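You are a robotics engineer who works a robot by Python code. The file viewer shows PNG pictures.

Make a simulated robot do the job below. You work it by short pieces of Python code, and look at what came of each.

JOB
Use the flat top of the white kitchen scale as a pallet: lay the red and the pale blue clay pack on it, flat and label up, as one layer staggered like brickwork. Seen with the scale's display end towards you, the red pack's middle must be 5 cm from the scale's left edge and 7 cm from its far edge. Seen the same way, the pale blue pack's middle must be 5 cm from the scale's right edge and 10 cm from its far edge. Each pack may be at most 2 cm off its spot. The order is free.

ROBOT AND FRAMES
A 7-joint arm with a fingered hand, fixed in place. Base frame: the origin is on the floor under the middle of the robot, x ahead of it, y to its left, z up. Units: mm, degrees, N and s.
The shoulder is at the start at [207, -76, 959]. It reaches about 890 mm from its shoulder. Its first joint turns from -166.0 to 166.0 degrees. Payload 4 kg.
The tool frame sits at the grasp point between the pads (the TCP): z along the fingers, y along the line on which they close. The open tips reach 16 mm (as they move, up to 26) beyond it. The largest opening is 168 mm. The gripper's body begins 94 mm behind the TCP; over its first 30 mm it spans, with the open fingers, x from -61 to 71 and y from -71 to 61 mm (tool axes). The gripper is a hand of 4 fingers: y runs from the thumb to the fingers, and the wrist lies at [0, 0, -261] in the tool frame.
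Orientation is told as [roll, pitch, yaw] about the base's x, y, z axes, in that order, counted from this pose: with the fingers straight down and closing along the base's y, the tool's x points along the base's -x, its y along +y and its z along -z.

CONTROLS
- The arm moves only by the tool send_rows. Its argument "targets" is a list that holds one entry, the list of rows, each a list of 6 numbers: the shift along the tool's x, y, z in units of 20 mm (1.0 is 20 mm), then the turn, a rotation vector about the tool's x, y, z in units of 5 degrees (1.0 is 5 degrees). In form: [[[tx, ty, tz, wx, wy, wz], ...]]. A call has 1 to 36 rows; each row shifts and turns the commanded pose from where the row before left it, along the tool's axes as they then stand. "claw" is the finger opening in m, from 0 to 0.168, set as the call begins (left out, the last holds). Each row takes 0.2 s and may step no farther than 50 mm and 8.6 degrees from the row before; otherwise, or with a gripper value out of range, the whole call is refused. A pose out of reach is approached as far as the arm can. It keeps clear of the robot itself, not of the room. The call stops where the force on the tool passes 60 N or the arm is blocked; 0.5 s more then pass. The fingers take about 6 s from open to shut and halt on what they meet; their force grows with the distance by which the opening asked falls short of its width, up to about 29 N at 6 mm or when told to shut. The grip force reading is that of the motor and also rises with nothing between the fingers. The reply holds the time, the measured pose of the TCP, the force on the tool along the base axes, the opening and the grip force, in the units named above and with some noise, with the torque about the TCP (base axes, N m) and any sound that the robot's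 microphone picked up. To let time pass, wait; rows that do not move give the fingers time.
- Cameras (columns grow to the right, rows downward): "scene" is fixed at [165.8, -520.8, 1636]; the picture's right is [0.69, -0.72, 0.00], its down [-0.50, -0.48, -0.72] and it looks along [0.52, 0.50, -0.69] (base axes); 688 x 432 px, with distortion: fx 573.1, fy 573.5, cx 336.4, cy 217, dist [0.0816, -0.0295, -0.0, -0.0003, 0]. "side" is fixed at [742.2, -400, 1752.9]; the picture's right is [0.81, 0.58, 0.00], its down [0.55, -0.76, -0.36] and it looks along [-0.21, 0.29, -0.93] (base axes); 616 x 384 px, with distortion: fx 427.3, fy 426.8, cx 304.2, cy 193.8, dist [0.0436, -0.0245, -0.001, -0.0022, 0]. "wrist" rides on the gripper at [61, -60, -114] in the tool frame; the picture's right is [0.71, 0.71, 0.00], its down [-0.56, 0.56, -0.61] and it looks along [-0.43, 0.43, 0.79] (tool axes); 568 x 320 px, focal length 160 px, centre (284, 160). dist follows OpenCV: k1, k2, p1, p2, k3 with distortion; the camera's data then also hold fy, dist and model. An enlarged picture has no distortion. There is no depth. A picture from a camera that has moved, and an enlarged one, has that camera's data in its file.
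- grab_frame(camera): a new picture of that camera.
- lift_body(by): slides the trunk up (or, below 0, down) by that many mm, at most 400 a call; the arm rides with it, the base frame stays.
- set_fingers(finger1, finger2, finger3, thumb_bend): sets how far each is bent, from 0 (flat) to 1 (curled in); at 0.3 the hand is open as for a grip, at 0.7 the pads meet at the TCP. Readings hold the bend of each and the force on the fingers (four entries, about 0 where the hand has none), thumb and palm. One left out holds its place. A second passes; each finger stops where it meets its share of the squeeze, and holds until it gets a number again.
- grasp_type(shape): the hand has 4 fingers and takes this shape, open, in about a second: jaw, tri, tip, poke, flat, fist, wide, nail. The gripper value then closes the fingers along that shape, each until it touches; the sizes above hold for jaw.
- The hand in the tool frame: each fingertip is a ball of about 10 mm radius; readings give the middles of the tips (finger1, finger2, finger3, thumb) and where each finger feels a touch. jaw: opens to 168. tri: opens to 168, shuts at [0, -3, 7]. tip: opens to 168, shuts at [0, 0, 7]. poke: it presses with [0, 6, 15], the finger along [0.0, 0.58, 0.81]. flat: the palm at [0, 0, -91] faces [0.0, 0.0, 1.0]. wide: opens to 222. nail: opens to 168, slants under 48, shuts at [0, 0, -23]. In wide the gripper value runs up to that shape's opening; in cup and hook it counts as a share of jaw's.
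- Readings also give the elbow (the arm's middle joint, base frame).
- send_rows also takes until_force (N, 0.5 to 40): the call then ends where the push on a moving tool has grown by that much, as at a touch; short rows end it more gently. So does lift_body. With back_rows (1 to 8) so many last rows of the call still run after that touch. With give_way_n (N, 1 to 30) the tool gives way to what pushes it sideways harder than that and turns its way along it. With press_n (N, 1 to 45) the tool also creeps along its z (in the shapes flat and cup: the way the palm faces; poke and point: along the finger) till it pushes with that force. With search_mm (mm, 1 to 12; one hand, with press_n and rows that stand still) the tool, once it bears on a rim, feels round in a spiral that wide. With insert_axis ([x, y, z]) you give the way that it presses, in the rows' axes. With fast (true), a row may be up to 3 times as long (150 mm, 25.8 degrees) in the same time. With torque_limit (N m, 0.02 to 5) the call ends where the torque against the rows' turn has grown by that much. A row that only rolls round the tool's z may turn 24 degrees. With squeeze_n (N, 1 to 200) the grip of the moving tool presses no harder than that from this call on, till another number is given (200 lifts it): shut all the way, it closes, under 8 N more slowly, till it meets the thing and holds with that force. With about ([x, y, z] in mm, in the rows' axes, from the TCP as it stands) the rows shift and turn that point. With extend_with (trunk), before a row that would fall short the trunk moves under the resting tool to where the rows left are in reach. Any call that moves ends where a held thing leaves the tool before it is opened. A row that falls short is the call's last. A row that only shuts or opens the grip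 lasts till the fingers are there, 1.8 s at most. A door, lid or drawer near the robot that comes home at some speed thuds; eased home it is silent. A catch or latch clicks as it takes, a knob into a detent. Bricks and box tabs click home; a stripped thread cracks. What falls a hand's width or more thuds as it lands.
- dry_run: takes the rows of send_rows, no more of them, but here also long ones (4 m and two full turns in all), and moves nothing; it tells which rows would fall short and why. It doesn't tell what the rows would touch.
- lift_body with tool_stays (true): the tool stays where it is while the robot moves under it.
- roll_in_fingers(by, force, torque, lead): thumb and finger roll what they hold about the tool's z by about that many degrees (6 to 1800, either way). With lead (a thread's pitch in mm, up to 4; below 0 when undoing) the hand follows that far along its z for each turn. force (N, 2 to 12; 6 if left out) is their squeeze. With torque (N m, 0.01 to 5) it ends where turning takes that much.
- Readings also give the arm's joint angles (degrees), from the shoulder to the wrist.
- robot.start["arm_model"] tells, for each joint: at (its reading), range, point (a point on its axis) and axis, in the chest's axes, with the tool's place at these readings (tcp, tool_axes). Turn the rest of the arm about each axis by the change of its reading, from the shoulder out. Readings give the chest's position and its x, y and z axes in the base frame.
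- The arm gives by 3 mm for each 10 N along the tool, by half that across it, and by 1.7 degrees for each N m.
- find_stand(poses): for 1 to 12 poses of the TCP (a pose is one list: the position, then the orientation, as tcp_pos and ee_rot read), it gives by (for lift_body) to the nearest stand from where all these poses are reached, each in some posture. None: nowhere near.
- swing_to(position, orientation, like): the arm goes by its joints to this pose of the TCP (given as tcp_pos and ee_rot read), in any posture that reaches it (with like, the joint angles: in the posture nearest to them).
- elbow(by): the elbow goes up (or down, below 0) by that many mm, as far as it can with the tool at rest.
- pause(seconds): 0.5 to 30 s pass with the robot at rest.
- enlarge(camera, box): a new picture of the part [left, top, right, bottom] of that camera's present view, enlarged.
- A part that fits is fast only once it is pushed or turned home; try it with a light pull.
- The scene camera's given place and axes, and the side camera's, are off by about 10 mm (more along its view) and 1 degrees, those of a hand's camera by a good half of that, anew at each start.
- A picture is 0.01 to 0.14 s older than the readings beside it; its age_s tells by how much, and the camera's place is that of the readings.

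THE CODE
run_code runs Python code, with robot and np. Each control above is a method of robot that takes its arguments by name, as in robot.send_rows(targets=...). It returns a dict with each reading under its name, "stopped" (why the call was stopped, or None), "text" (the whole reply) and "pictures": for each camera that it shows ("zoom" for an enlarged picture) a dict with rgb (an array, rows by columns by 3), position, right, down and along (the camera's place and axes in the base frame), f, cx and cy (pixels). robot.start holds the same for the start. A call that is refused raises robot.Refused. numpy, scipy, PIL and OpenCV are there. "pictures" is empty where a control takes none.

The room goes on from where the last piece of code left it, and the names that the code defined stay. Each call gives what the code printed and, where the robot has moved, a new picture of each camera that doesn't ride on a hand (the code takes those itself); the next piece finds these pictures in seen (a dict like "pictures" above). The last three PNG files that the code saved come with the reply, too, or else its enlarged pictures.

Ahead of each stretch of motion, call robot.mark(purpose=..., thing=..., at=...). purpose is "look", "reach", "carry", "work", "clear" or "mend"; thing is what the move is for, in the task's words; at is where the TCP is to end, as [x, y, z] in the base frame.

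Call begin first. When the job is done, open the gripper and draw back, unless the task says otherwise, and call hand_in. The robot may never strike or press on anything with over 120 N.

Request:
begin()

```text
The code runs in /workdir/runs/start0.
t: 0.0
tcp_pos: [454.4, -43.6, 1164.1]
ee_rot: [0.0, 0.0, 0.0]
force: [-0.6, 0.7, 0.0]
wrist_torque: [0.01, -0.03, -0.03]
finger_gap: 167.6
finger_force: 0.0
shape: jaw
bend: [0.3, 0.3, 0.3, 0.3]
finger forces: [0.1, 0.0, 0.0, 0.0, 0.0, 0.1]
fingertips: [[92.5, 0.1, 6.5], [-0.4, 93.4, 7.6], [-92.9, -0.4, 7.7], [0.3, -93.0, 7.6]]
joint angles: [27.4, -34.7, -10.5, 82.8, 0.0, 107.7, -82.7]
elbow: [196.4, -79.6, 1301.3]
trunk travel left (down, up): [-523.0, 67.0]
chest position: [-0.5, 0.1, 1037.6]
chest axes: [[1.0, -0.0002, 0.0], [0.0002, 1.0, 0.0], [0.0, 0.0, 1.0]]
at 0 s; pictures: scene, side
```

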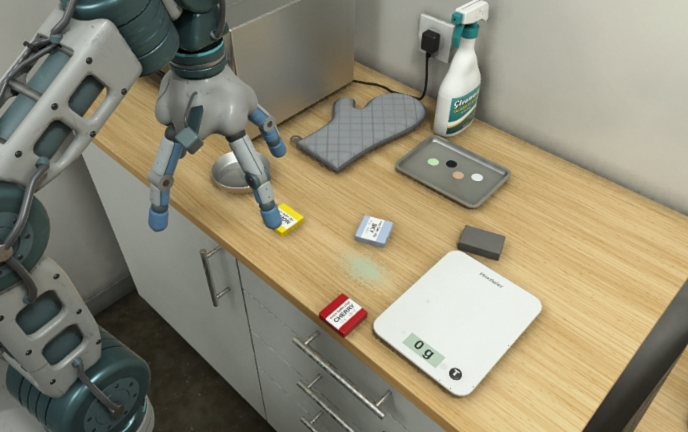

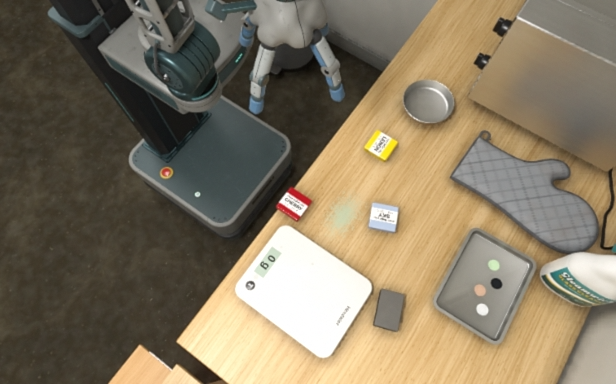

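```python
import cv2, json
from PIL import Image
print(robot.start.keys())
print(robot.start['arm_model'])
for k,v in robot.start['pictures'].items():
    print(k,{a:(b if a!='rgb' else b.shape) for a,b in v.items()})
Z={}
def zoom(cam,box,name):
    r=robot.enlarge(camera=cam,box=box)
    p=r['pictures']['zoom']; Z[name]=p
    Image.fromarray(p['rgb']).save(name+'.png')
    print(name,{a:(b if a!='rgb' else b.shape) for a,b in p.items()})
    return p
zoom('scene',[300,190,560,410],'sc1')
zoom('side',[220,170,420,370],'si1')
```

```text
dict_keys(['stopped', 'text', 't', 'tcp_pos', 'ee_rot', 'force', 'wrist_torque', 'finger_gap', 'finger_force', 'shape', 'bend', 'finger forces', 'fingertips', 'joint angles', 'elbow', 'trunk travel left (down, up)', 'chest position', 'chest axes', 'pictures', 'arm_model'])
{'at': [27.42, -34.71, -10.51, 82.82, -0.01, 107.69, -82.69], 'range': [[-164.0, 164.0], [-135.0, 135.0], [-84.0, 118.0], [2.0, 147.0], [-84.0, 84.0], [-115.0, 115.0], [-172.0, 172.0]], 'point': [[60.0, 0.0, -159.7], [207.3, -76.5, -79.7], [207.3, -76.5, 0.1], [194.9, -78.1, 264.5], [384.0, -53.9, 363.0], [454.8, -44.8, 385.8], [454.8, -44.8, 315.8]], 'axis': [[0.0, 0.0, -1.0], [0.0, 0.0, -1.0], [-0.1269, 0.9919, 0.0], [-0.1269, 0.9919, 0.0], [0.3015, 0.0386, -0.9527], [-0.127, 0.9919, 0.0], [0.0001, 0.0, -1.0]], 'slides': [False, False, False, False, False, False, False], 'tcp': [454.8, -44.8, 125.0], 'tool_axes': [[-1.0, 0.0003, -0.0001], [0.0003, 1.0, 0.0], [0.0001, 0.0, -1.0]]}
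scene {'position': array([ 165.8, -520.8, 1636. ]), 'right': array([ 0.6927, -0.7212,  0.    ]), 'down': array([-0.5007, -0.4809, -0.7198]), 'along': array([ 0.5191,  0.4986, -0.6942]), 'f': 573.1, 'cx': 336.4, 'cy': 217.0, 'fy': 573.5, 'dist': array([ 0.0816, -0.0295, -0.    , -0.0003,  0.    ]), 'model': 'radial', 'age_s': 0.073, 'rgb': (432, 688, 3)}
wrist {'position': array([ 394.4, -105.1, 1278.9]), 'right': array([-7.065e-01,  7.077e-01, -7.000e-04]), 'down': array([0.5591, 0.5588, 0.6124]), 'along': array([ 0.4338,  0.4323, -0.7906]), 'f': 159.6, 'cx': 284.0, 'cy': 160.0, 'age_s': 0.077, 'rgb': (320, 568, 3)}
side {'position': array([ 742.2, -400. , 1752.9]), 'right': array([0.8111, 0.5849, 0.    ]), 'down': array([ 0.5463, -0.7576, -0.3572]), 'along': array([-0.2089,  0.2897, -0.934 ]), 'f': 427.3, 'cx': 304.2, 'cy': 193.8, 'fy': 426.8, 'dist': array([ 0.0436, -0.0245, -0.001 , -0.0022,  0.    ]), 'model': 'radial', 'age_s': 0.087, 'rgb': (384, 616, 3)}
sc1 {'position': array([ 165.8, -520.8, 1636. ]), 'right': array([ 0.6927, -0.7212,  0.    ]), 'down': array([-0.5007, -0.4809, -0.7198]), 'along': array([ 0.5191,  0.4986, -0.6942]), 'f': 1138.1, 'cx': 160.5, 'cy': 53.4, 'age_s': 0.073, 'rgb': (433, 688, 3)}
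si1 {'position': array([ 742.2, -400. , 1752.9]), 'right': array([0.8111, 0.5849, 0.    ]), 'down': array([ 0.5463, -0.7576, -0.3572]), 'along': array([-0.2089,  0.2897, -0.934 ]), 'f': 825.1, 'cx': 277.3, 'cy': 45.9, 'age_s': 0.087, 'rgb': (385, 616, 3)}
at 0 s; pictures: sc1.png, si1.png
```

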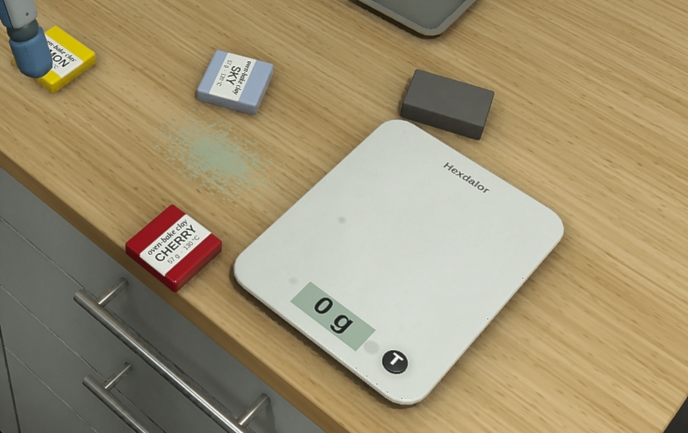

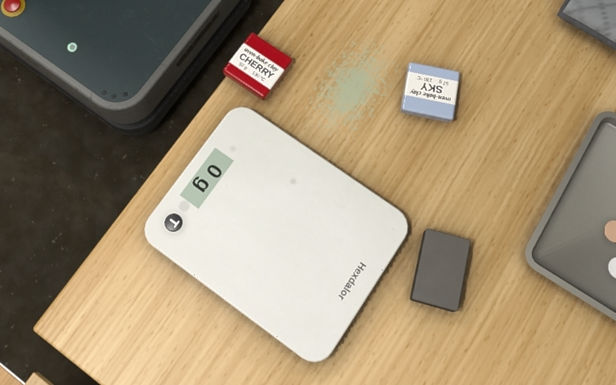

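```python
zoom('scene',[304,285,384,345],'sc_red')
zoom('side',[263,180,327,228],'si_red')
Image.fromarray(robot.start['pictures']['wrist']['rgb']).resize((1136,640),Image.LANCZOS).save('w0.png')
```

```text
sc_red {'position': array([ 165.8, -520.8, 1636. ]), 'right': array([ 0.6927, -0.7212,  0.    ]), 'down': array([-0.5007, -0.4809, -0.7198]), 'along': array([ 0.5191,  0.4986, -0.6942]), 'f': 4167.0, 'cx': 288.8, 'cy': -493.6, 'age_s': 0.073, 'rgb': (433, 688, 3)}
si_red {'position': array([ 742.2, -400. , 1752.9]), 'right': array([0.8111, 0.5849, 0.    ]), 'down': array([ 0.5463, -0.7576, -0.3572]), 'along': array([-0.2089,  0.2897, -0.934 ]), 'f': 3424.5, 'cx': 381.4, 'cy': 110.4, 'age_s': 0.087, 'rgb': (385, 616, 3)}
at 0 s; pictures: sc_red.png, si_red.png, w0.png
```

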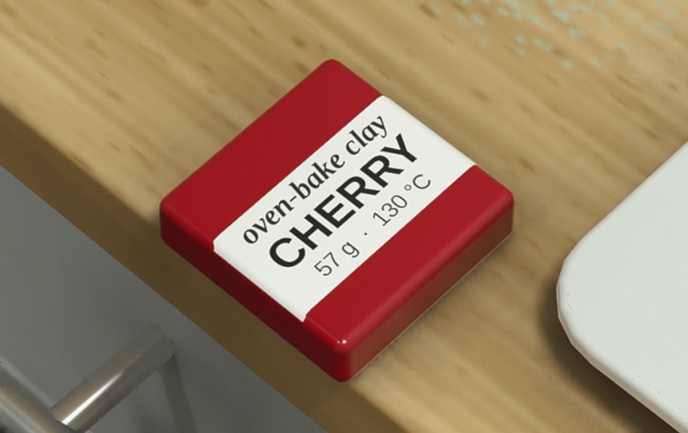

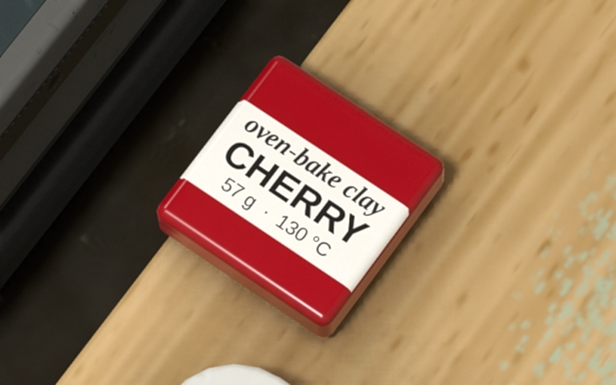

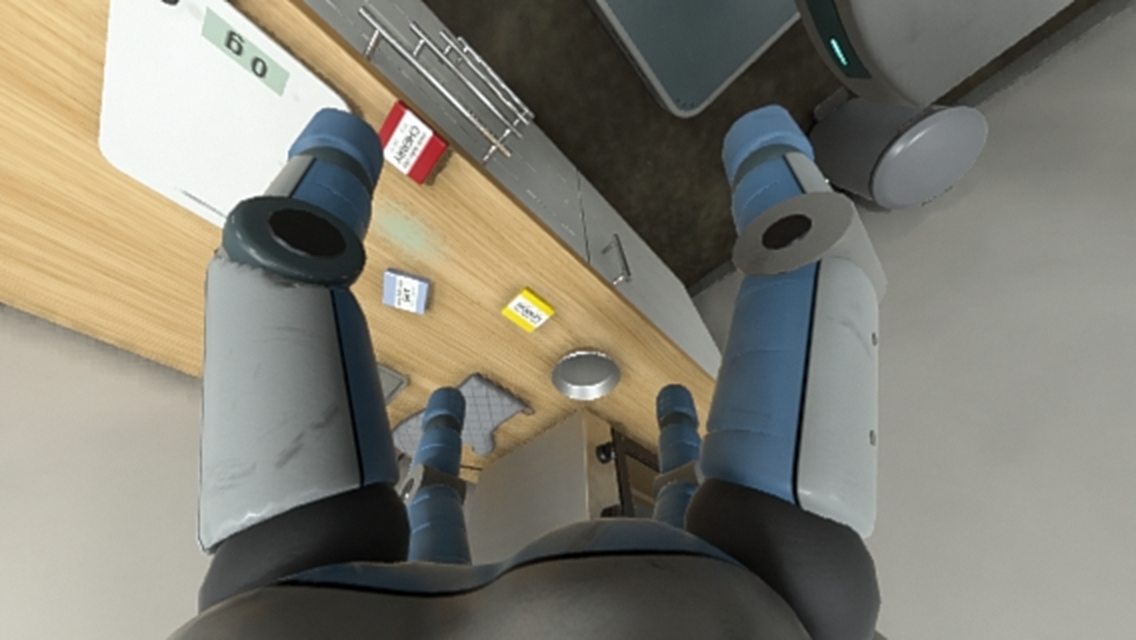

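```python
zoom('scene',[334,202,414,262],'sc_blue')
zoom('side',[352,193,416,241],'si_blue')
```

```text
sc_blue {'position': array([ 165.8, -520.8, 1636. ]), 'right': array([ 0.6927, -0.7212,  0.    ]), 'down': array([-0.5007, -0.4809, -0.7198]), 'along': array([ 0.5191,  0.4986, -0.6942]), 'f': 4139.3, 'cx': 72.6, 'cy': 108.2, 'age_s': 0.073, 'rgb': (433, 688, 3)}
si_blue {'position': array([ 742.2, -400. , 1752.9]), 'right': array([0.8111, 0.5849, 0.    ]), 'down': array([ 0.5463, -0.7576, -0.3572]), 'along': array([-0.2089,  0.2897, -0.934 ]), 'f': 3424.5, 'cx': -331.0, 'cy': 6.4, 'age_s': 0.087, 'rgb': (385, 616, 3)}
at 0 s; pictures: sc_blue.png, si_blue.png
```

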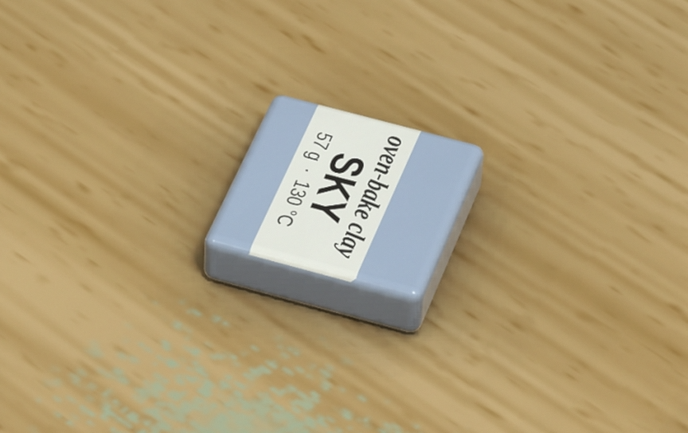

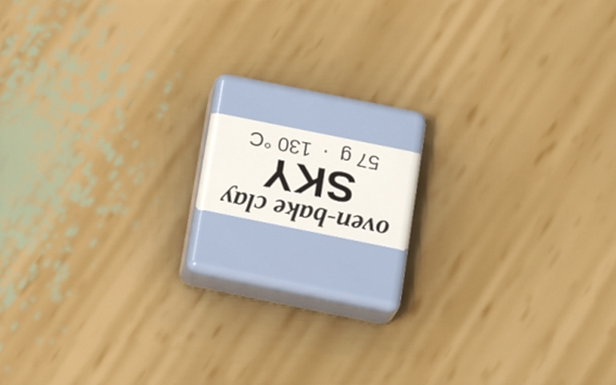

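```python
zoom('scene',[360,240,560,405],'sc_scale')
zoom('side',[225,217,385,365],'si_scale')
```

```text
sc_scale {'position': array([ 165.8, -520.8, 1636. ]), 'right': array([ 0.6927, -0.7212,  0.    ]), 'down': array([-0.5007, -0.4809, -0.7198]), 'along': array([ 0.5191,  0.4986, -0.6942]), 'f': 1517.7, 'cx': 20.1, 'cy': -60.3, 'age_s': 0.073, 'rgb': (433, 688, 3)}
si_scale {'position': array([ 742.2, -400. , 1752.9]), 'right': array([0.8111, 0.5849, 0.    ]), 'down': array([ 0.5463, -0.7576, -0.3572]), 'along': array([-0.2089,  0.2897, -0.934 ]), 'f': 1116.3, 'cx': 305.5, 'cy': -60.7, 'age_s': 0.087, 'rgb': (385, 616, 3)}
at 0 s; pictures: sc_scale.png, si_scale.png
```

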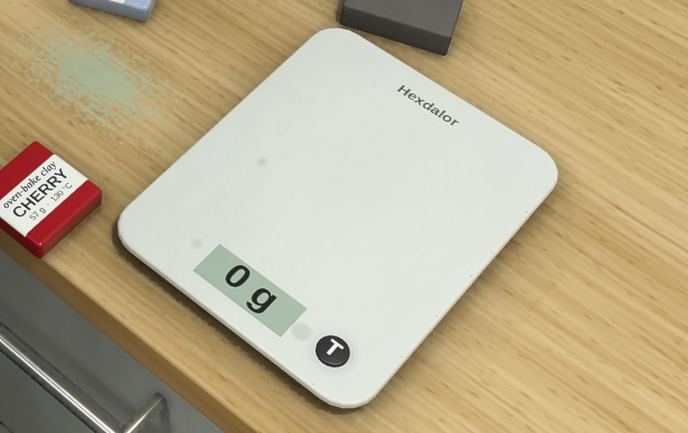

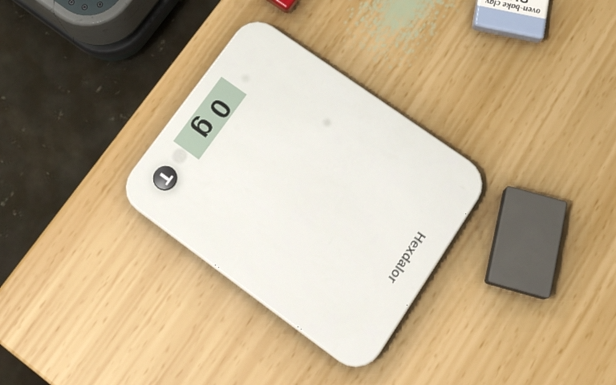

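```python
zoom('scene',[130,90,310,245],'sc_hand')
zoom('side',[220,10,370,125],'si_hand')
```

```text
sc_hand {'position': array([ 165.8, -520.8, 1636. ]), 'right': array([ 0.6927, -0.7212,  0.    ]), 'down': array([-0.5007, -0.4809, -0.7198]), 'along': array([ 0.5191,  0.4986, -0.6942]), 'f': 1607.8, 'cx': 667.4, 'cy': 354.6, 'age_s': 0.073, 'rgb': (433, 688, 3)}
si_hand {'position': array([ 742.2, -400. , 1752.9]), 'right': array([0.8111, 0.5849, 0.    ]), 'down': array([ 0.5463, -0.7576, -0.3572]), 'along': array([-0.2089,  0.2897, -0.934 ]), 'f': 1443.9, 'cx': 338.5, 'cy': 616.6, 'age_s': 0.087, 'rgb': (385, 616, 3)}
at 0 s; pictures: sc_hand.png, si_hand.png
```

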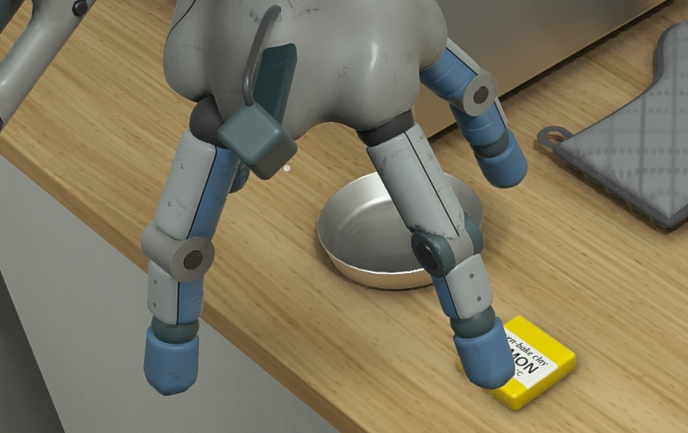

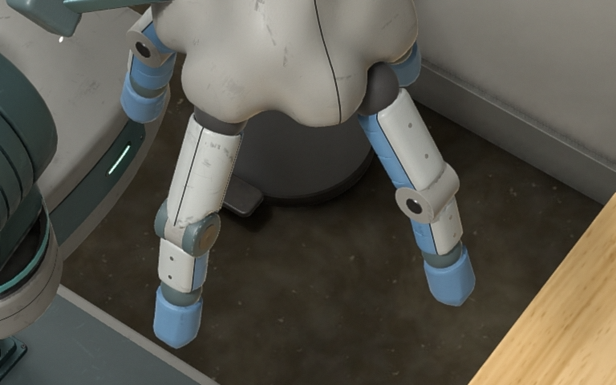

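```python
from scipy.spatial.transform import Rotation as Rot
from scipy.optimize import least_squares
def Rc(p): return np.array([p['right'],p['down'],p['along']]).T
def camname(p):
    if np.allclose(p['position'],[165.8,-520.8,1636],atol=1): return 'scene'
    if np.allclose(p['position'],[742.2,-400,1752.9],atol=1): return 'side'
    return 'wrist'
CORR={'scene':np.zeros(6),'side':np.zeros(6),'wrist':np.zeros(6)}
def pose(p,corr=None):
    c=(corr or CORR)[camname(p)]
    R=Rc(p)
    return np.array(p['position'])+R@c[:3], R@Rot.from_rotvec(np.radians(c[3:])).as_matrix()
def proj(p,X,corr=None):
    o,R=pose(p,corr); q=(np.atleast_2d(X)-o)@R
    x=q[:,0]/q[:,2]; y=q[:,1]/q[:,2]
    if 'dist' in p:
        k1,k2,p1,p2,k3=p['dist']; r2=x*x+y*y; d=1+k1*r2+k2*r2**2+k3*r2**3
        x,y=x*d+2*p1*x*y+p2*(r2+2*x*x), y*d+p1*(r2+2*y*y)+2*p2*x*y
    return np.squeeze(np.stack([p['f']*x+p['cx'],p.get('fy',p['f'])*y+p['cy']],1))
def ray(p,uv,corr=None):
    o,R=pose(p,corr)
    K=np.array([[p['f'],0,p['cx']],[0,p.get('fy',p['f']),p['cy']],[0,0,1]])
    xy=cv2.undistortPoints(np.array([[uv]],float),K,np.array(p.get('dist',np.zeros(5)),float))[0,0]
    d=R@np.array([*xy,1]); return o,d/np.linalg.norm(d)
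def tri(obs):
    A=np.zeros((3,3));b=np.zeros(3)
    for n,uv in obs:
        o,d=ray(Z[n],uv); M=np.eye(3)-np.outer(d,d); A+=M;b+=M@o
    X=np.linalg.solve(A,b)
    return X,[np.linalg.norm(np.cross(X-ray(Z[n],uv)[0],ray(Z[n],uv)[1])) for n,uv in obs]
def onz(n,uv,z):
    o,d=ray(Z[n],uv); return o+d*(z-o[2])/d[2]
Z['w0']=robot.start['pictures']['wrist']
Z['scene0']=robot.start['pictures']['scene'];Z['side0']=robot.start['pictures']['side']
P={'rA':[('sc_red',(213,240)),('si_red',(243,100))],
'rB':[('sc_red',(383,96)),('si_red',(408,207))],
'rC':[('sc_red',(473,165)),('si_red',(350,289))],
'rD':[('sc_red',(306,315)),('si_red',(182,178))],
'bA':[('sc_blue',(420,131)),('si_blue',(406,250))],
'bB':[('sc_blue',(356,278)),('si_blue',(198,208))],
'bC':[('sc_blue',(250,251)),('si_blue',(212,113))],
'bD':[('sc_blue',(318,105)),('si_blue',(420,153))],
'dTL':[('sc_scale',(219,244)),('si_scale',(246,94))],
'dTR':[('sc_scale',(307,309)),('si_scale',(198,159))],
'dBR':[('sc_scale',(281,337)),('si_scale',(174,141))],
'dBL':[('sc_scale',(193,270)),('si_scale',(222,76))],
'T':[('sc_scale',(333,350)),('si_scale',(165,178))],
'dot':[('sc_scale',(262,161)),('si_scale',(327,122))],
}
np.set_printoptions(precision=1,suppress=True)
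for k,o in P.items(): 
    X,e=tri(o); print(k,X,np.array(e),proj(Z['w0'],X)*2)
R0=np.diag([-1.,1,-1])
def Rtool(rpy): return Rot.from_euler('xyz',rpy,degrees=True).as_matrix()@R0
tips=np.array(robot.start['tcp_pos'])+np.array(robot.start['fingertips'])@Rtool(robot.start['ee_rot']).T
print(tips); print(proj(Z['sc_hand'],tips)); print(proj(Z['si_hand'],tips)); print(proj(Z['w0'],tips)*2)
zoom('wrist',[170,40,250,100],'w_red')
zoom('wrist',[175,125,235,165],'w_blue')
zoom('wrist',[40,0,200,120],'w_scale')
```

```text
rA [ 525.9 -158.7  930.3] [4.7 4.7] [433.3 144.8]
rB [ 577.6 -157.9  929.9] [4.2 4.2] [408.1 184.9]
rC [ 578.2 -183.6  928.7] [4.6 4.6] [384.8 166.1]
rD [ 526.  -185.   929.9] [4.6 4.6] [408.4 122.4]
bA [745.  -86.4 932.1] [4.1 4.1] [395.9 315.7]
bB [ 696.8 -107.6  932.2] [4.1 4.1] [398.1 284.8]
bC [686.  -84.1 932.3] [4.2 4.2] [419.2 290.8]
bD [734.5 -62.5 932.2] [4.1 4.1] [415.8 321.2]
dTL [ 593.7 -267.5  932.7] [4.6 4.6] [286.8 109.5]
dTR [ 594.3 -326.7  932. ] [4.5 4.5] [209.5  49.7]
dBR [ 571.6 -326.6  930.9] [4.5 4.5] [217.1  23.8]
dBL [ 570.8 -267.3  932.3] [4.3 4.3] [295.7  87.5]
T [ 583.3 -351.5  932.7] [4.7 4.7] [174.    7.4]
dot [ 655.3 -249.7  933.8] [4.3 4.3] [285.4 175.7]
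[[ 361.9  -43.5 1157.6]
 [ 454.8   49.8 1156.5]
 [ 547.3  -44.  1156.4]
 [ 454.1 -136.6 1156.5]]
[[168.7 394.4]
 [224.6 199.6]
 [500.9 197.5]
 [482.8 392.8]]
[[143.2  98.2]
 [396.4  66.5]
 [441.8 280.6]
 [172.7 317. ]]
[[764.2 149.2]
 [680.7 396.2]
 [459.1 395.1]
 [379.5 146.8]]
w_red {'position': array([ 394.4, -105.1, 1278.9]), 'right': array([-0.7,  0.7, -0. ]), 'down': array([0.6, 0.6, 0.6]), 'along': array([ 0.4,  0.4, -0.8]), 'f': 851.4, 'cx': 678.7, 'cy': 640.0, 'age_s': 0.077, 'rgb': (320, 568, 3)}
w_blue {'position': array([ 394.4, -105.1, 1278.9]), 'right': array([-0.7,  0.7, -0. ]), 'down': array([0.6, 0.6, 0.6]), 'along': array([ 0.4,  0.4, -0.8]), 'f': 1277.0, 'cx': 916.0, 'cy': 280.0, 'age_s': 0.077, 'rgb': (320, 568, 3)}
w_scale {'position': array([ 394.4, -105.1, 1278.9]), 'right': array([-0.7,  0.7, -0. ]), 'down': array([0.6, 0.6, 0.6]), 'along': array([ 0.4,  0.4, -0.8]), 'f': 425.7, 'cx': 721.3, 'cy': 426.7, 'age_s': 0.077, 'rgb': (320, 568, 3)}
at 0 s; pictures: w_red.png, w_blue.png, w_scale.png
```

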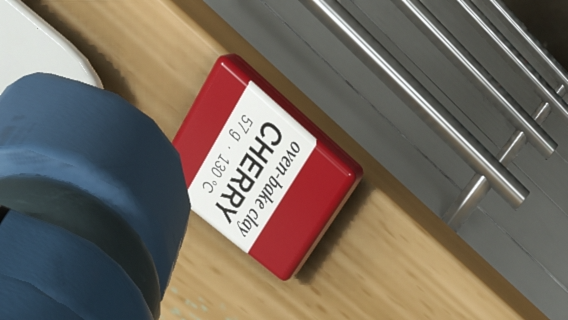

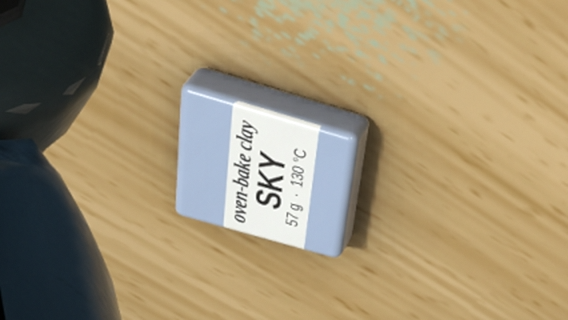

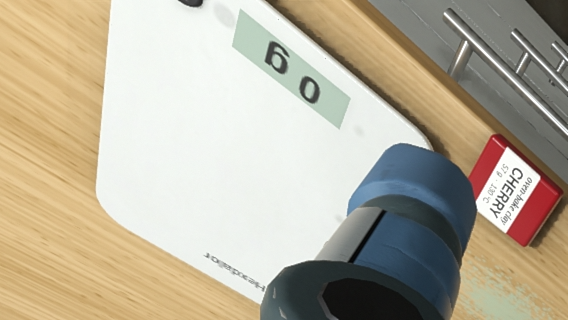

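```python
for k,uv in dict(rA=(316,141),rB=(248,253),rD=(251,81)).items(): P[k].append(('w_red',uv))
for k,uv in dict(bA=(224,227),bB=(233,104),bC=(319,126),bD=(304,249)).items(): P[k].append(('w_blue',uv))
for k,uv in dict(dTL=(340,129),dTR=(232,46),dBR=(241,10),dBL=(351,98)).items(): P[k].append(('w_scale',uv))
KN=[('sc_hand',(170,371),tips[0]),('sc_hand',(488,363),tips[3]),('sc_hand',(505,166),tips[2]),
    ('si_hand',(143,102),tips[0]),('si_hand',(177,325),tips[3]),('si_hand',(452,283),tips[2])]
GROUPS=[['rA','rB','rC','rD','bA','bB','bC','bD'],['dTL','dTR','dBR','dBL','dot']]
def bundle():
    global CORR,XP
    keys=list(P)
    X0=np.array([tri(P[k])[0] for k in keys])
    def res(v):
        corr={'scene':v[:6],'side':v[6:12],'wrist':v[12:18]}
        X=dict(zip(keys,v[18:].reshape(-1,3)))
        r=[v[:6]/[7,7,12,.7,.7,.7],v[6:12]/[7,7,12,.7,.7,.7],v[12:18]/[4,4,6,.4,.4,.4]]
        for k in keys:
            for n,uv in P[k]: r.append((proj(Z[n],X[k],corr)-uv)/1.5)
        for n,uv,Xk in KN: r.append((proj(Z[n],Xk,corr)-uv)/(Z[n]['f']*1.5/np.linalg.norm(Xk-Z[n]['position'])))
        for g in GROUPS:
            z=np.array([X[k][2] for k in g]); r.append((z-z.mean())/0.4)
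        return np.concatenate(r)
    s=least_squares(res,np.concatenate([CORR['scene'],CORR['side'],CORR['wrist'],X0.ravel()]))
    v=s.x; CORR={'scene':v[:6],'side':v[6:12],'wrist':v[12:18]}
    sd=np.sqrt(np.diag(np.linalg.inv(s.jac.T@s.jac)))
    XP=dict(zip(keys,v[18:].reshape(-1,3)))
    print('cost',s.cost,len(s.fun)-len(v),CORR)
    for i,k in enumerate(keys): print(k,XP[k],sd[18+3*i:21+3*i])
bundle()
print(proj(Z['sc_hand'],tips)); print(proj(Z['si_hand'],tips)); print(proj(Z['w0'],tips)*2)
```

```text
cost 12.050132340631587 61 {'scene': array([-5. ,  1.5,  4.8, -0.8,  0.2, -0.1]), 'side': array([-0. , -4.8, 13.3,  0. , -0.4,  0.6]), 'wrist': array([ 2.8, -1.2,  3.5, -0.2,  0.3,  0.4])}
rA [ 517.1 -159.6  921.4] [1.4 1.8 3. ]
rB [ 568.7 -159.1  921.1] [1.6 1.8 3. ]
rC [ 568.9 -185.1  920.9] [1.7 1.8 3. ]
rD [ 517.1 -185.7  921.2] [1.5 1.8 3. ]
bA [735.6 -88.6 921.1] [2.6 2.3 3. ]
bB [ 687.8 -109.2  921.4] [2.3 2.1 3. ]
bC [677.  -85.7 921.2] [2.2 2.2 3. ]
bD [725.3 -64.7 921.1] [2.5 2.4 3. ]
dTL [ 584.1 -268.5  925.9] [1.9 2.  3.1]
dTR [ 584.4 -327.8  926. ] [2.  2.2 3.1]
dBR [ 561.7 -327.5  925.9] [1.9 2.2 3.1]
dBL [ 561.2 -268.6  925.9] [1.8 2.  3.1]
T [ 573.1 -352.2  927.2] [2.1 2.4 3.6]
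dot [ 645.4 -251.2  925.9] [2.2 2.1 3.1]
[[170.9 366.9]
 [225.8 171. ]
 [504.6 169.5]
 [487.6 366. ]]
[[144.8 101.2]
 [402.1  65.5]
 [450.8 283.2]
 [177.  323.6]]
[[758.7 145.1]
 [676.3 397.7]
 [450.7 398.4]
 [360.6 144.1]]
at 0 s; pictures: none, as the robot has not moved
```

```python
def ortho(n,z,xr,yr,s=3,grid=10,name=None,marks=()):
    # up = +x, right = -y
    xs=np.arange(xr[1],xr[0],-1/s); ys=np.arange(yr[1],yr[0],-1/s)
    YY,XX=np.meshgrid(ys,xs)
    uv=proj(Z[n],np.stack([XX.ravel(),YY.ravel(),np.full(XX.size,z)],1)).reshape(*XX.shape,2).astype(np.float32)
    im=cv2.remap(np.ascontiguousarray(Z[n]['rgb']),uv[...,0],uv[...,1],cv2.INTER_CUBIC)
    raw=im.copy(); ov=im.copy()
    for x in range(int(np.ceil(xr[0]/grid))*grid,int(xr[1]),grid):
        r=int(round((xr[1]-x)*s)); cv2.line(ov,(0,r),(im.shape[1],r),(0,0,255),1)
    for y in range(int(np.ceil(yr[0]/grid))*grid,int(yr[1]),grid):
        c=int(round((yr[1]-y)*s)); cv2.line(ov,(c,0),(c,im.shape[0]),(0,0,255),1)
    im=cv2.addWeighted(im,.75,ov,.25,0)
    for x in range(int(np.ceil(xr[0]/grid))*grid,int(xr[1]),grid):
        cv2.putText(im,str(x),(0,int((xr[1]-x)*s)),0,.35,(0,0,0),1)
    for y in range(int(np.ceil(yr[0]/grid))*grid,int(yr[1]),grid):
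        cv2.putText(im,str(y),(int((yr[1]-y)*s)-12,10),0,.33,(0,0,0),1)
    for m in marks:
        cv2.drawMarker(im,(int((yr[1]-m[1])*s),int((xr[1]-m[0])*s)),(0,200,0),0,14,2)
    if name: Image.fromarray(im).save(name)
    return raw
ortho('si_scale',926,(520,790),(-410,-180),3,20,'o1.png')
ortho('sc_scale',926,(520,790),(-410,-180),3,20,'o2.png')
ortho('si1',921,(490,790),(-250,-20),3,20,'o3.png')
# vertical extent of the packs
for n,top,bot in [('sc_blue',(414,297),(413,333)),('sc_blue',(206,240),(206,276)),('sc_red',(344,346),(344,382)),('sc_red',(512,197),(512,233))]:
    X=onz(n,top,921.2)
    zs=np.arange(895,921,.1); e=[np.linalg.norm(proj(Z[n],[X[0],X[1],z])-bot) for z in zs]
    print(n,X,zs[np.argmin(e)],min(e))
for n,uv in [('si_red',(57,384)),('si_red',(351,0)),('si1',(34,327)),('sc_red',(0,102)),('sc_red',(405,432))]: print('edge',onz(n,uv,907))
```

```text
sc_blue [ 692.9 -122.9  921.2] 908.8000000000031 2.3368385762507815
sc_blue [672.7 -75.7 921.2] 908.7000000000031 1.4448406527214148
sc_red [ 517.3 -196.3  921.2] 908.300000000003 0.8968472031769952
sc_red [ 568.1 -196.4  921.2] 908.6000000000031 2.575866515323198
edge [ 520.3 -245.   907. ]
edge [ 519.9 -116.2  907. ]
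edge [ 520.9 -507.8  907. ]
edge [518.1 -94.  907. ]
edge [ 518.  -212.8  907. ]
at 0 s; pictures: o1.png, o2.png, o3.png
```

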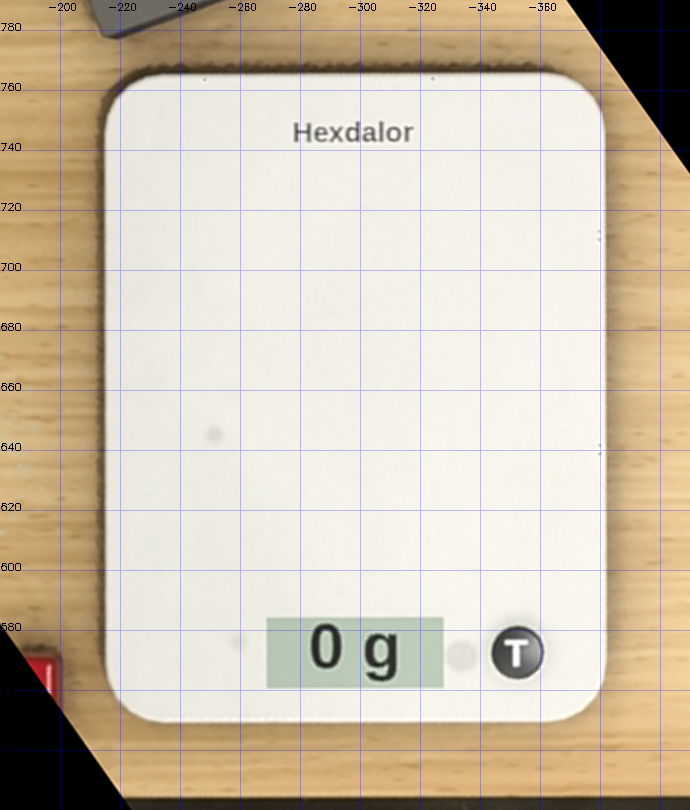

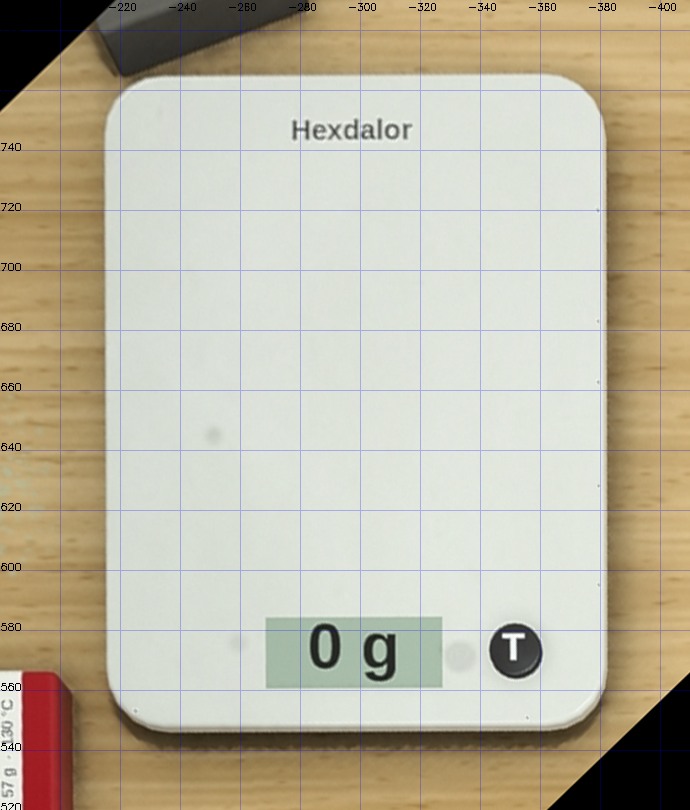

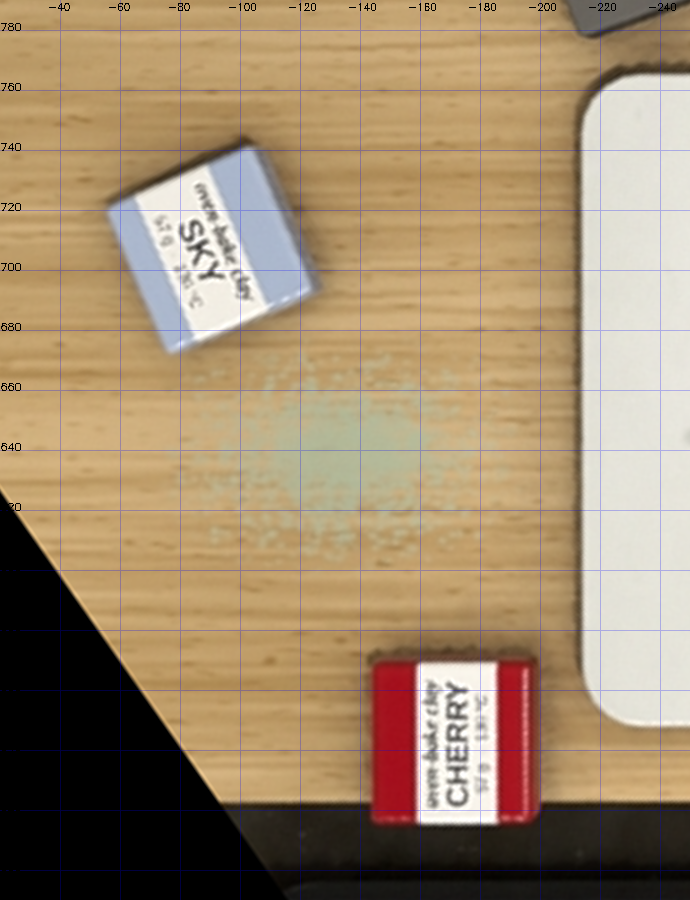

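```python
from scipy.spatial.transform import Slerp
RED=np.mean([XP[k] for k in ['rA','rB','rC','rD']],0); BLUE=np.mean([XP[k] for k in ['bA','bB','bC','bD']],0)
d=XP['rB']-XP['rA']+XP['rC']-XP['rD']; aR=np.degrees(np.arctan2(d[1],d[0]))
d=XP['bA']-XP['bB']+XP['bD']-XP['bC']; aB=np.degrees(np.arctan2(d[1],d[0]))
print(RED,aR,BLUE,aB)
last=robot.start
def bez(ctrl,n=400):
    ctrl=np.array(ctrl,float); t=np.linspace(0,1,n)[:,None,None]; p=np.repeat(ctrl[None],n,0)
    while p.shape[1]>1: p=p[:,:-1]*(1-t)+p[:,1:]*t
    return p[:,0]
def mkrows(ctrl,rpy,n,start=None,rot_span=(0,1)):
    p0,r0=start if start else (np.array(last['tcp_pos'],float),last['ee_rot'])
    c=bez([p0]+list(ctrl)); L=np.r_[0,np.cumsum(np.linalg.norm(np.diff(c,axis=0),axis=1))]
    Ra=Rtool(r0); sl=Slerp([0,1],Rot.from_matrix([Ra,Rtool(rpy)]))
    rows=[];p=np.array(p0,float);R=Ra
    for i in range(1,n+1):
        u=i/n; s=u*u*(3-2*u)
        q=np.array([np.interp(s*L[-1],L,c[:,k]) for k in range(3)])
        w=np.clip((u-rot_span[0])/(rot_span[1]-rot_span[0]),0,1); Rn=sl(w*w*(3-2*w)).as_matrix()
        rows.append([float(x) for x in np.r_[R.T@(q-p)/20,Rot.from_matrix(R.T@Rn).as_rotvec(degrees=True)/5]])
        p,R=q,Rn
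    return rows
def send(rows,**kw):
    global last
    last=robot.send_rows(targets=[rows],**kw); print(last['text']); return last
rows=mkrows([[RED[0],RED[1],1085],[RED[0],RED[1],980]],[0,0,aR-90],18)
print(np.abs(np.array(rows)).max(0))
print(robot.dry_run(targets=[rows])['text'])
print(robot.find_stand(poses=[[RED[0],RED[1],930,0,0,-90],[695,-265,950,0,0,-90],[BLUE[0],BLUE[1],930,0,0,aB-90],[665,-331,950,0,0,-90],[600,-250,1100,0,0,-90]])['text'])
print('yellow',onz('side0',(381,145),921),'grey',tri([('sc1',(417,70)),('si1',(426,230))]),tri([('sc1',(402,105)),('si1',(426,230))]))
```

```text
[ 543.  -172.4  921.2] 0.6012287783226696 [706.5 -87.1 921.2] 23.467069902052696
[0.7 0.5 0.8 0.  0.  1.5]
every row is in reach
fingertips at the last pose, as now bent (base frame): [[542.0, -81.0, 972.0], [636.0, -173.0, 972.0], [544.0, -267.0, 972.0], [450.0, -175.0, 972.0]]
by: 0.0
yellow [617.7  44.9 921. ] grey (array([ 775.6, -223.8,  973.1]), [np.float64(2.4628220252852993), np.float64(2.4628220252852953)]) (array([ 778.5, -214.5,  923.2]), [np.float64(0.8757524749118117), np.float64(0.8757524749118779)])
at 0 s; pictures: scene, side
```

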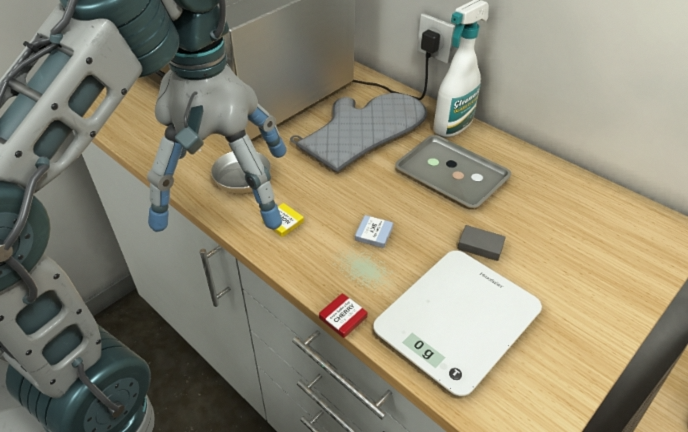

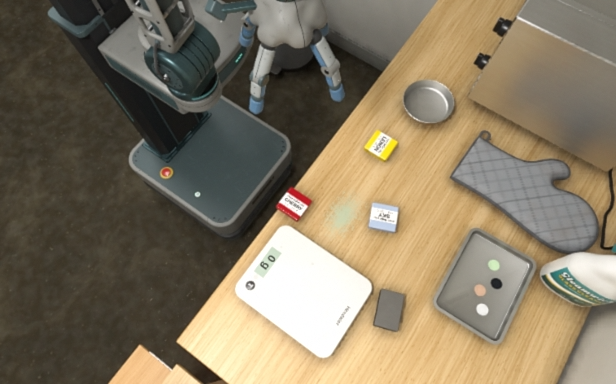

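```python
robot.mark(purpose='reach',thing='red clay pack',at=[float(RED[0]),float(RED[1]),933])
last=robot.grasp_type(shape='tip'); print(last['fingertips'])
rows=mkrows([[RED[0],RED[1],1085],[RED[0],RED[1],975]],[0,0,aR-90],18)
send(rows,claw=0.078)
Z['w1']=robot.grab_frame(camera='wrist')['pictures']['wrist']
Image.fromarray(Z['w1']['rgb']).resize((1136,640),Image.LANCZOS).save('w1.png')
print({k:proj(Z['w1'],XP[k]) for k in XP})
```

```text
[[120.0, -0.3, -8.6], [-0.4, 93.4, 7.6], [-119.4, -0.2, -8.9], [0.3, -93.0, 7.6]]
t: 4.8
tcp_pos: [543.9, -171.8, 974.7]
ee_rot: [-0.1, 0.1, -89.3]
force: [-0.7, -0.4, 0.0]
wrist_torque: [0.01, 0.01, 0.0]
finger_gap: 77.7
finger_force: 0.0
shape: tip
bend: [0.05, 0.51, 0.05, 0.51]
finger forces: [0.0, 0.0, 0.1, 0.0, 0.0, 0.0]
fingertips: [[124.1, 0.0, -13.0], [-0.2, 48.3, 7.2], [-123.3, 0.9, -13.4], [0.6, -48.4, 6.9]]
joint angles: [27.8, -12.1, 7.1, 101.9, 0.0, 71.2, -16.4]
elbow: [272.8, -96.3, 1295.7]
joints allow a turn about the tool's z of: [200.0, -160.0]
trunk travel left (down, up): [-523.0, 67.0]
chest position: [-0.5, 0.2, 1037.6]
chest axes: [[1.0, 0.0, 0.0], [0.0, 1.0, -0.0001], [0.0, 0.0001, 1.0]]
{'rA': array([271.1, 104.2]), 'rB': array([303.8, 135.3]), 'rC': array([287.8, 148.3]), 'rD': array([254.9, 120.8]), 'bA': array([415.7, 177.6]), 'bB': array([388. , 167.5]), 'bC': array([402.8, 153. ]), 'bD': array([432. , 164.7]), 'dTL': array([254.2, 189.1]), 'dTR': array([231.5, 206.4]), 'dBR': array([219.5, 200.1]), 'dBL': array([241.5, 181.5]), 'T': array([217.2, 210.4]), 'dot': array([290.9, 202.3])}
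at 5 s; pictures: scene, side, w1.png
```

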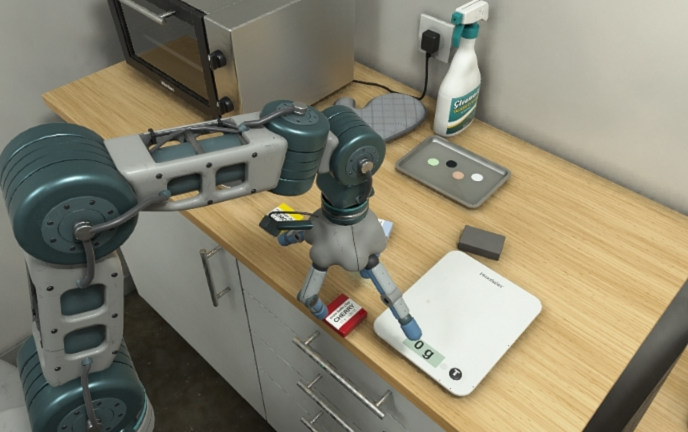

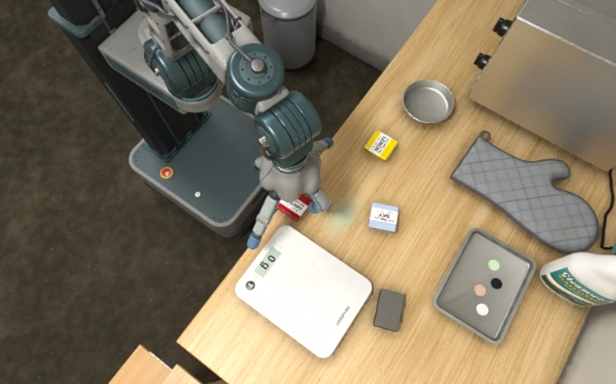

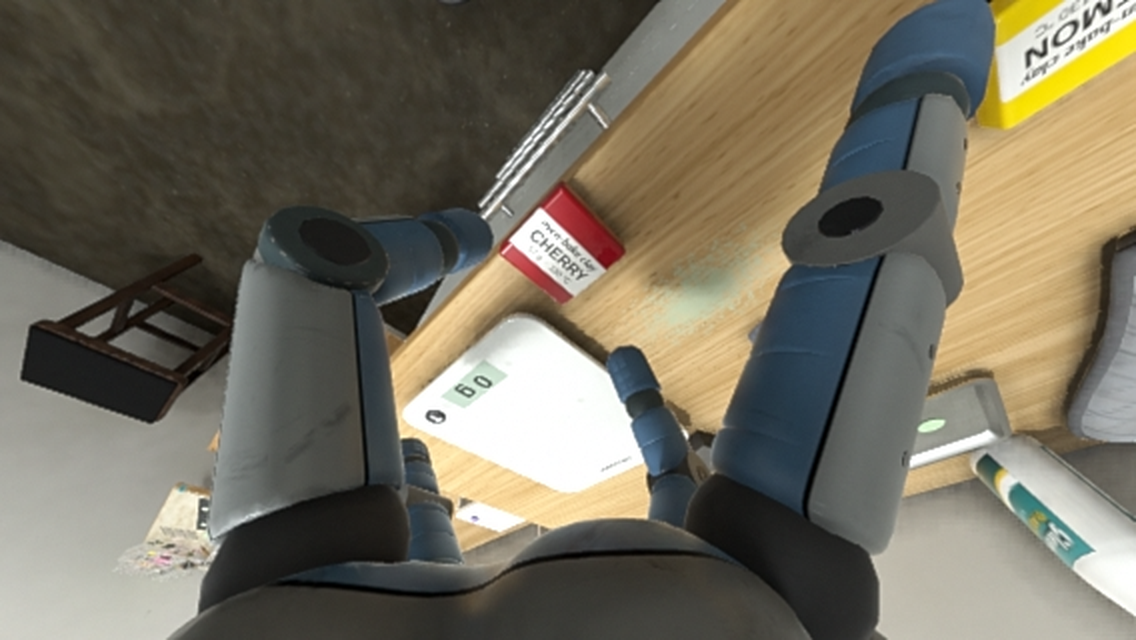

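```python
tips1=np.array(last['tcp_pos'])+np.array(last['fingertips'])@Rtool(last['ee_rot']).T
zoom('wrist',[190,85,340,220],'w1_red')
zoom('scene',[285,270,435,350],'sc_h1')
zoom('side',[235,130,345,255],'si_h1')
print(tips1); print(proj(Z['sc_h1'],tips1)); print(proj(Z['si_h1'],tips1))
print({k:proj(Z['w1_red'],XP[k]) for k in XP})
Image.fromarray(Z['w1_red']['rgb']).resize((1136,640),Image.LANCZOS).save('w1_red.png')
```

```text
w1_red {'position': array([ 483.1, -112.9, 1089.5]), 'right': array([ 0.7,  0.7, -0. ]), 'down': array([ 0.6, -0.6,  0.6]), 'along': array([ 0.4, -0.4, -0.8]), 'f': 378.4, 'cx': 329.0, 'cy': 177.8, 'age_s': 0.088, 'rgb': (320, 568, 3)}
sc_h1 {'position': array([ 165.8, -520.8, 1636. ]), 'right': array([ 0.7, -0.7,  0. ]), 'down': array([-0.5, -0.5, -0.7]), 'along': array([ 0.5,  0.5, -0.7]), 'f': 2633.8, 'cx': 235.9, 'cy': -208.9, 'age_s': 0.083, 'rgb': (433, 688, 3)}
si_h1 {'position': array([ 742.2, -400. , 1752.9]), 'right': array([0.8, 0.6, 0. ]), 'down': array([ 0.5, -0.8, -0.4]), 'along': array([-0.2,  0.3, -0.9]), 'f': 1315.6, 'cx': 351.4, 'cy': 196.3, 'age_s': 0.097, 'rgb': (385, 616, 3)}
[[ 542.4  -47.7  987.9]
 [ 592.2 -171.4  967.4]
 [ 546.3 -295.1  987.9]
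 [ 495.5 -171.8  967.9]]
[[  -0.1 -100.4]
 [ 374.5   55.5]
 [ 593.   330.5]
 [ 165.5  231.6]]
[[427.8  43.2]
 [380.8 244.9]
 [196.7 354.1]
 [256.  162.3]]
{'rA': array([298.3,  45.4]), 'rB': array([375.9, 119.3]), 'rC': array([338.1, 150. ]), 'rD': array([260.1,  84.9]), 'bA': array([641.3, 219.5]), 'bB': array([575.6, 195.6]), 'bC': array([610.6, 161.2]), 'bD': array([679.8, 189. ]), 'dTL': array([258.3, 246.9]), 'dTR': array([204.5, 287.9]), 'dBR': array([176., 273.]), 'dBL': array([228.3, 228.7]), 'T': array([170.6, 297.4]), 'dot': array([345.4, 278. ])}
at 5 s; pictures: sc_h1.png, si_h1.png, w1_red.png
```

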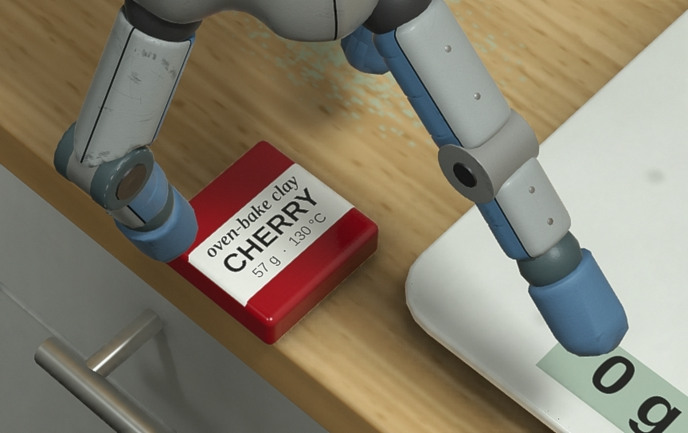

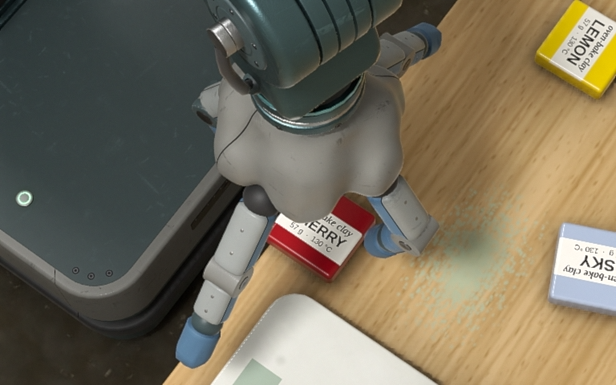

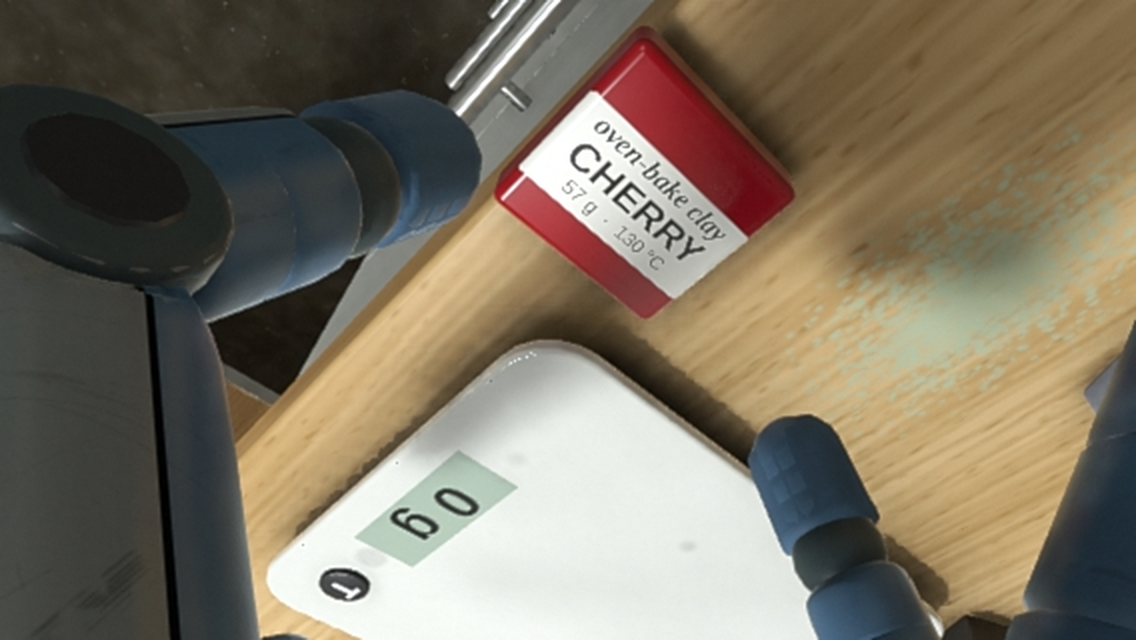

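```python
for k,uv in dict(rA=(595,91),rB=(748,238),rC=(672,299),rD=(521,170),dTL=(517,488),dTR=(412,568),dBR=(355,538),dBL=(458,451),dot=(687,546)).items(): P[k].append(('w1_red',(uv[0]/2,uv[1]/2)))
KN+=[('sc_h1',(594,323),tips1[2]),('sc_h1',(166,232),tips1[3]),('si_h1',(193,351),tips1[2]),('si_h1',(424,40),tips1[0]),('si_h1',(380,242),tips1[1])]
bundle()
RED=np.mean([XP[k] for k in ['rA','rB','rC','rD']],0); BLUE=np.mean([XP[k] for k in ['bA','bB','bC','bD']],0)
print(RED,BLUE)
assert np.linalg.norm(RED-[543,-172.4,921.2])<7
zc=RED[2]-15
rows=mkrows([[RED[0],RED[1],950],[RED[0],RED[1],zc+21]],[0,-4,aR-90],9)
Rg=Rtool([0,-4,aR-90])
def vrow(dz,R): return [float(x) for x in np.r_[R.T@[0,0,dz]/20,0,0,0]]
rows+= [vrow(-1.5,Rg)]*5+[vrow(1.5,Rg)]
r=send(rows,until_force=3,back_rows=1)
zoom('scene',[285,270,435,370],'a');zoom('wrist',[190,85,360,220],'b');
```

```text
cost 18.885089518597376 89 {'scene': array([-2.7,  3.3, -0.4, -0.7,  0.1,  0.1]), 'side': array([-0.5, -3.3,  8.6,  0. , -0.3,  0.6]), 'wrist': array([ 3.5, -3.1,  2.7, -0.5,  0.4,  0.4])}
rA [ 517.5 -159.2  918.1] [0.6 0.6 1.3]
rB [ 569.5 -158.7  917.9] [0.7 0.7 1.3]
rC [ 569.7 -184.9  917.7] [0.7 0.7 1.3]
rD [ 517.5 -185.4  917.9] [0.6 0.6 1.3]
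bA [738.1 -87.5 917.9] [1.1 1.1 1.4]
bB [ 689.8 -108.3  918.1] [1.  0.9 1.4]
bC [678.9 -84.6 918. ] [1.  0.9 1.4]
bD [727.7 -63.4 917.8] [1.1 1.1 1.4]
dTL [ 585.1 -269.1  921.7] [0.9 0.9 1.5]
dTR [ 585.4 -328.8  921.7] [1.  1.  1.5]
dBR [ 562.5 -328.5  921.6] [1.  0.9 1.5]
dBL [ 562.  -269.1  921.7] [0.9 0.9 1.5]
T [ 573.9 -353.5  923.2] [1.2 1.1 2.2]
dot [ 646.6 -251.5  921.7] [1.1 1.  1.5]
[ 543.6 -172.1  917.9] [708.6 -85.9 917.9]
t: 8.0
tcp_pos: [542.2, -172.9, 934.3]
ee_rot: [-0.1, -3.3, -89.3]
force: [-0.2, -0.7, 0.1]
wrist_torque: [-0.03, -0.01, 0.02]
finger_gap: 78.3
finger_force: 0.0
shape: tip
bend: [0.05, 0.51, 0.05, 0.51]
finger forces: [0.0, 0.0, 0.0, 0.0, 0.0, 0.1]
fingertips: [[124.1, 0.0, -13.0], [0.0, 48.8, 5.8], [-123.3, 0.9, -13.4], [0.6, -48.4, 6.9]]
joint angles: [26.8, -14.2, 8.3, 108.8, 6.9, 62.0, -19.3]
elbow: [280.1, -87.3, 1294.4]
joints allow a turn about the tool's z of: [210.0, -160.0]
a touch in row 8; it went on from row 15
trunk travel left (down, up): [-523.0, 67.0]
chest position: [-0.6, 0.1, 1037.6]
chest axes: [[1.0, 0.0, 0.0001], [0.0, 1.0, 0.0], [-0.0001, 0.0, 1.0]]
a {'position': array([ 165.8, -520.8, 1636. ]), 'right': array([ 0.7, -0.7,  0. ]), 'down': array([-0.5, -0.5, -0.7]), 'along': array([ 0.5,  0.5, -0.7]), 'f': 2502.2, 'cx': 241.3, 'cy': -230.6, 'age_s': 0.094, 'rgb': (433, 688, 3)}
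b {'position': array([ 481.9, -107.1, 1044.8]), 'right': array([ 0.7,  0.7, -0. ]), 'down': array([ 0.6, -0.5,  0.6]), 'along': array([ 0.4, -0.5, -0.8]), 'f': 378.4, 'cx': 305.3, 'cy': 177.8, 'age_s': 0.099, 'rgb': (320, 568, 3)}
at 8 s; pictures: scene, side, a.png, b.png
```

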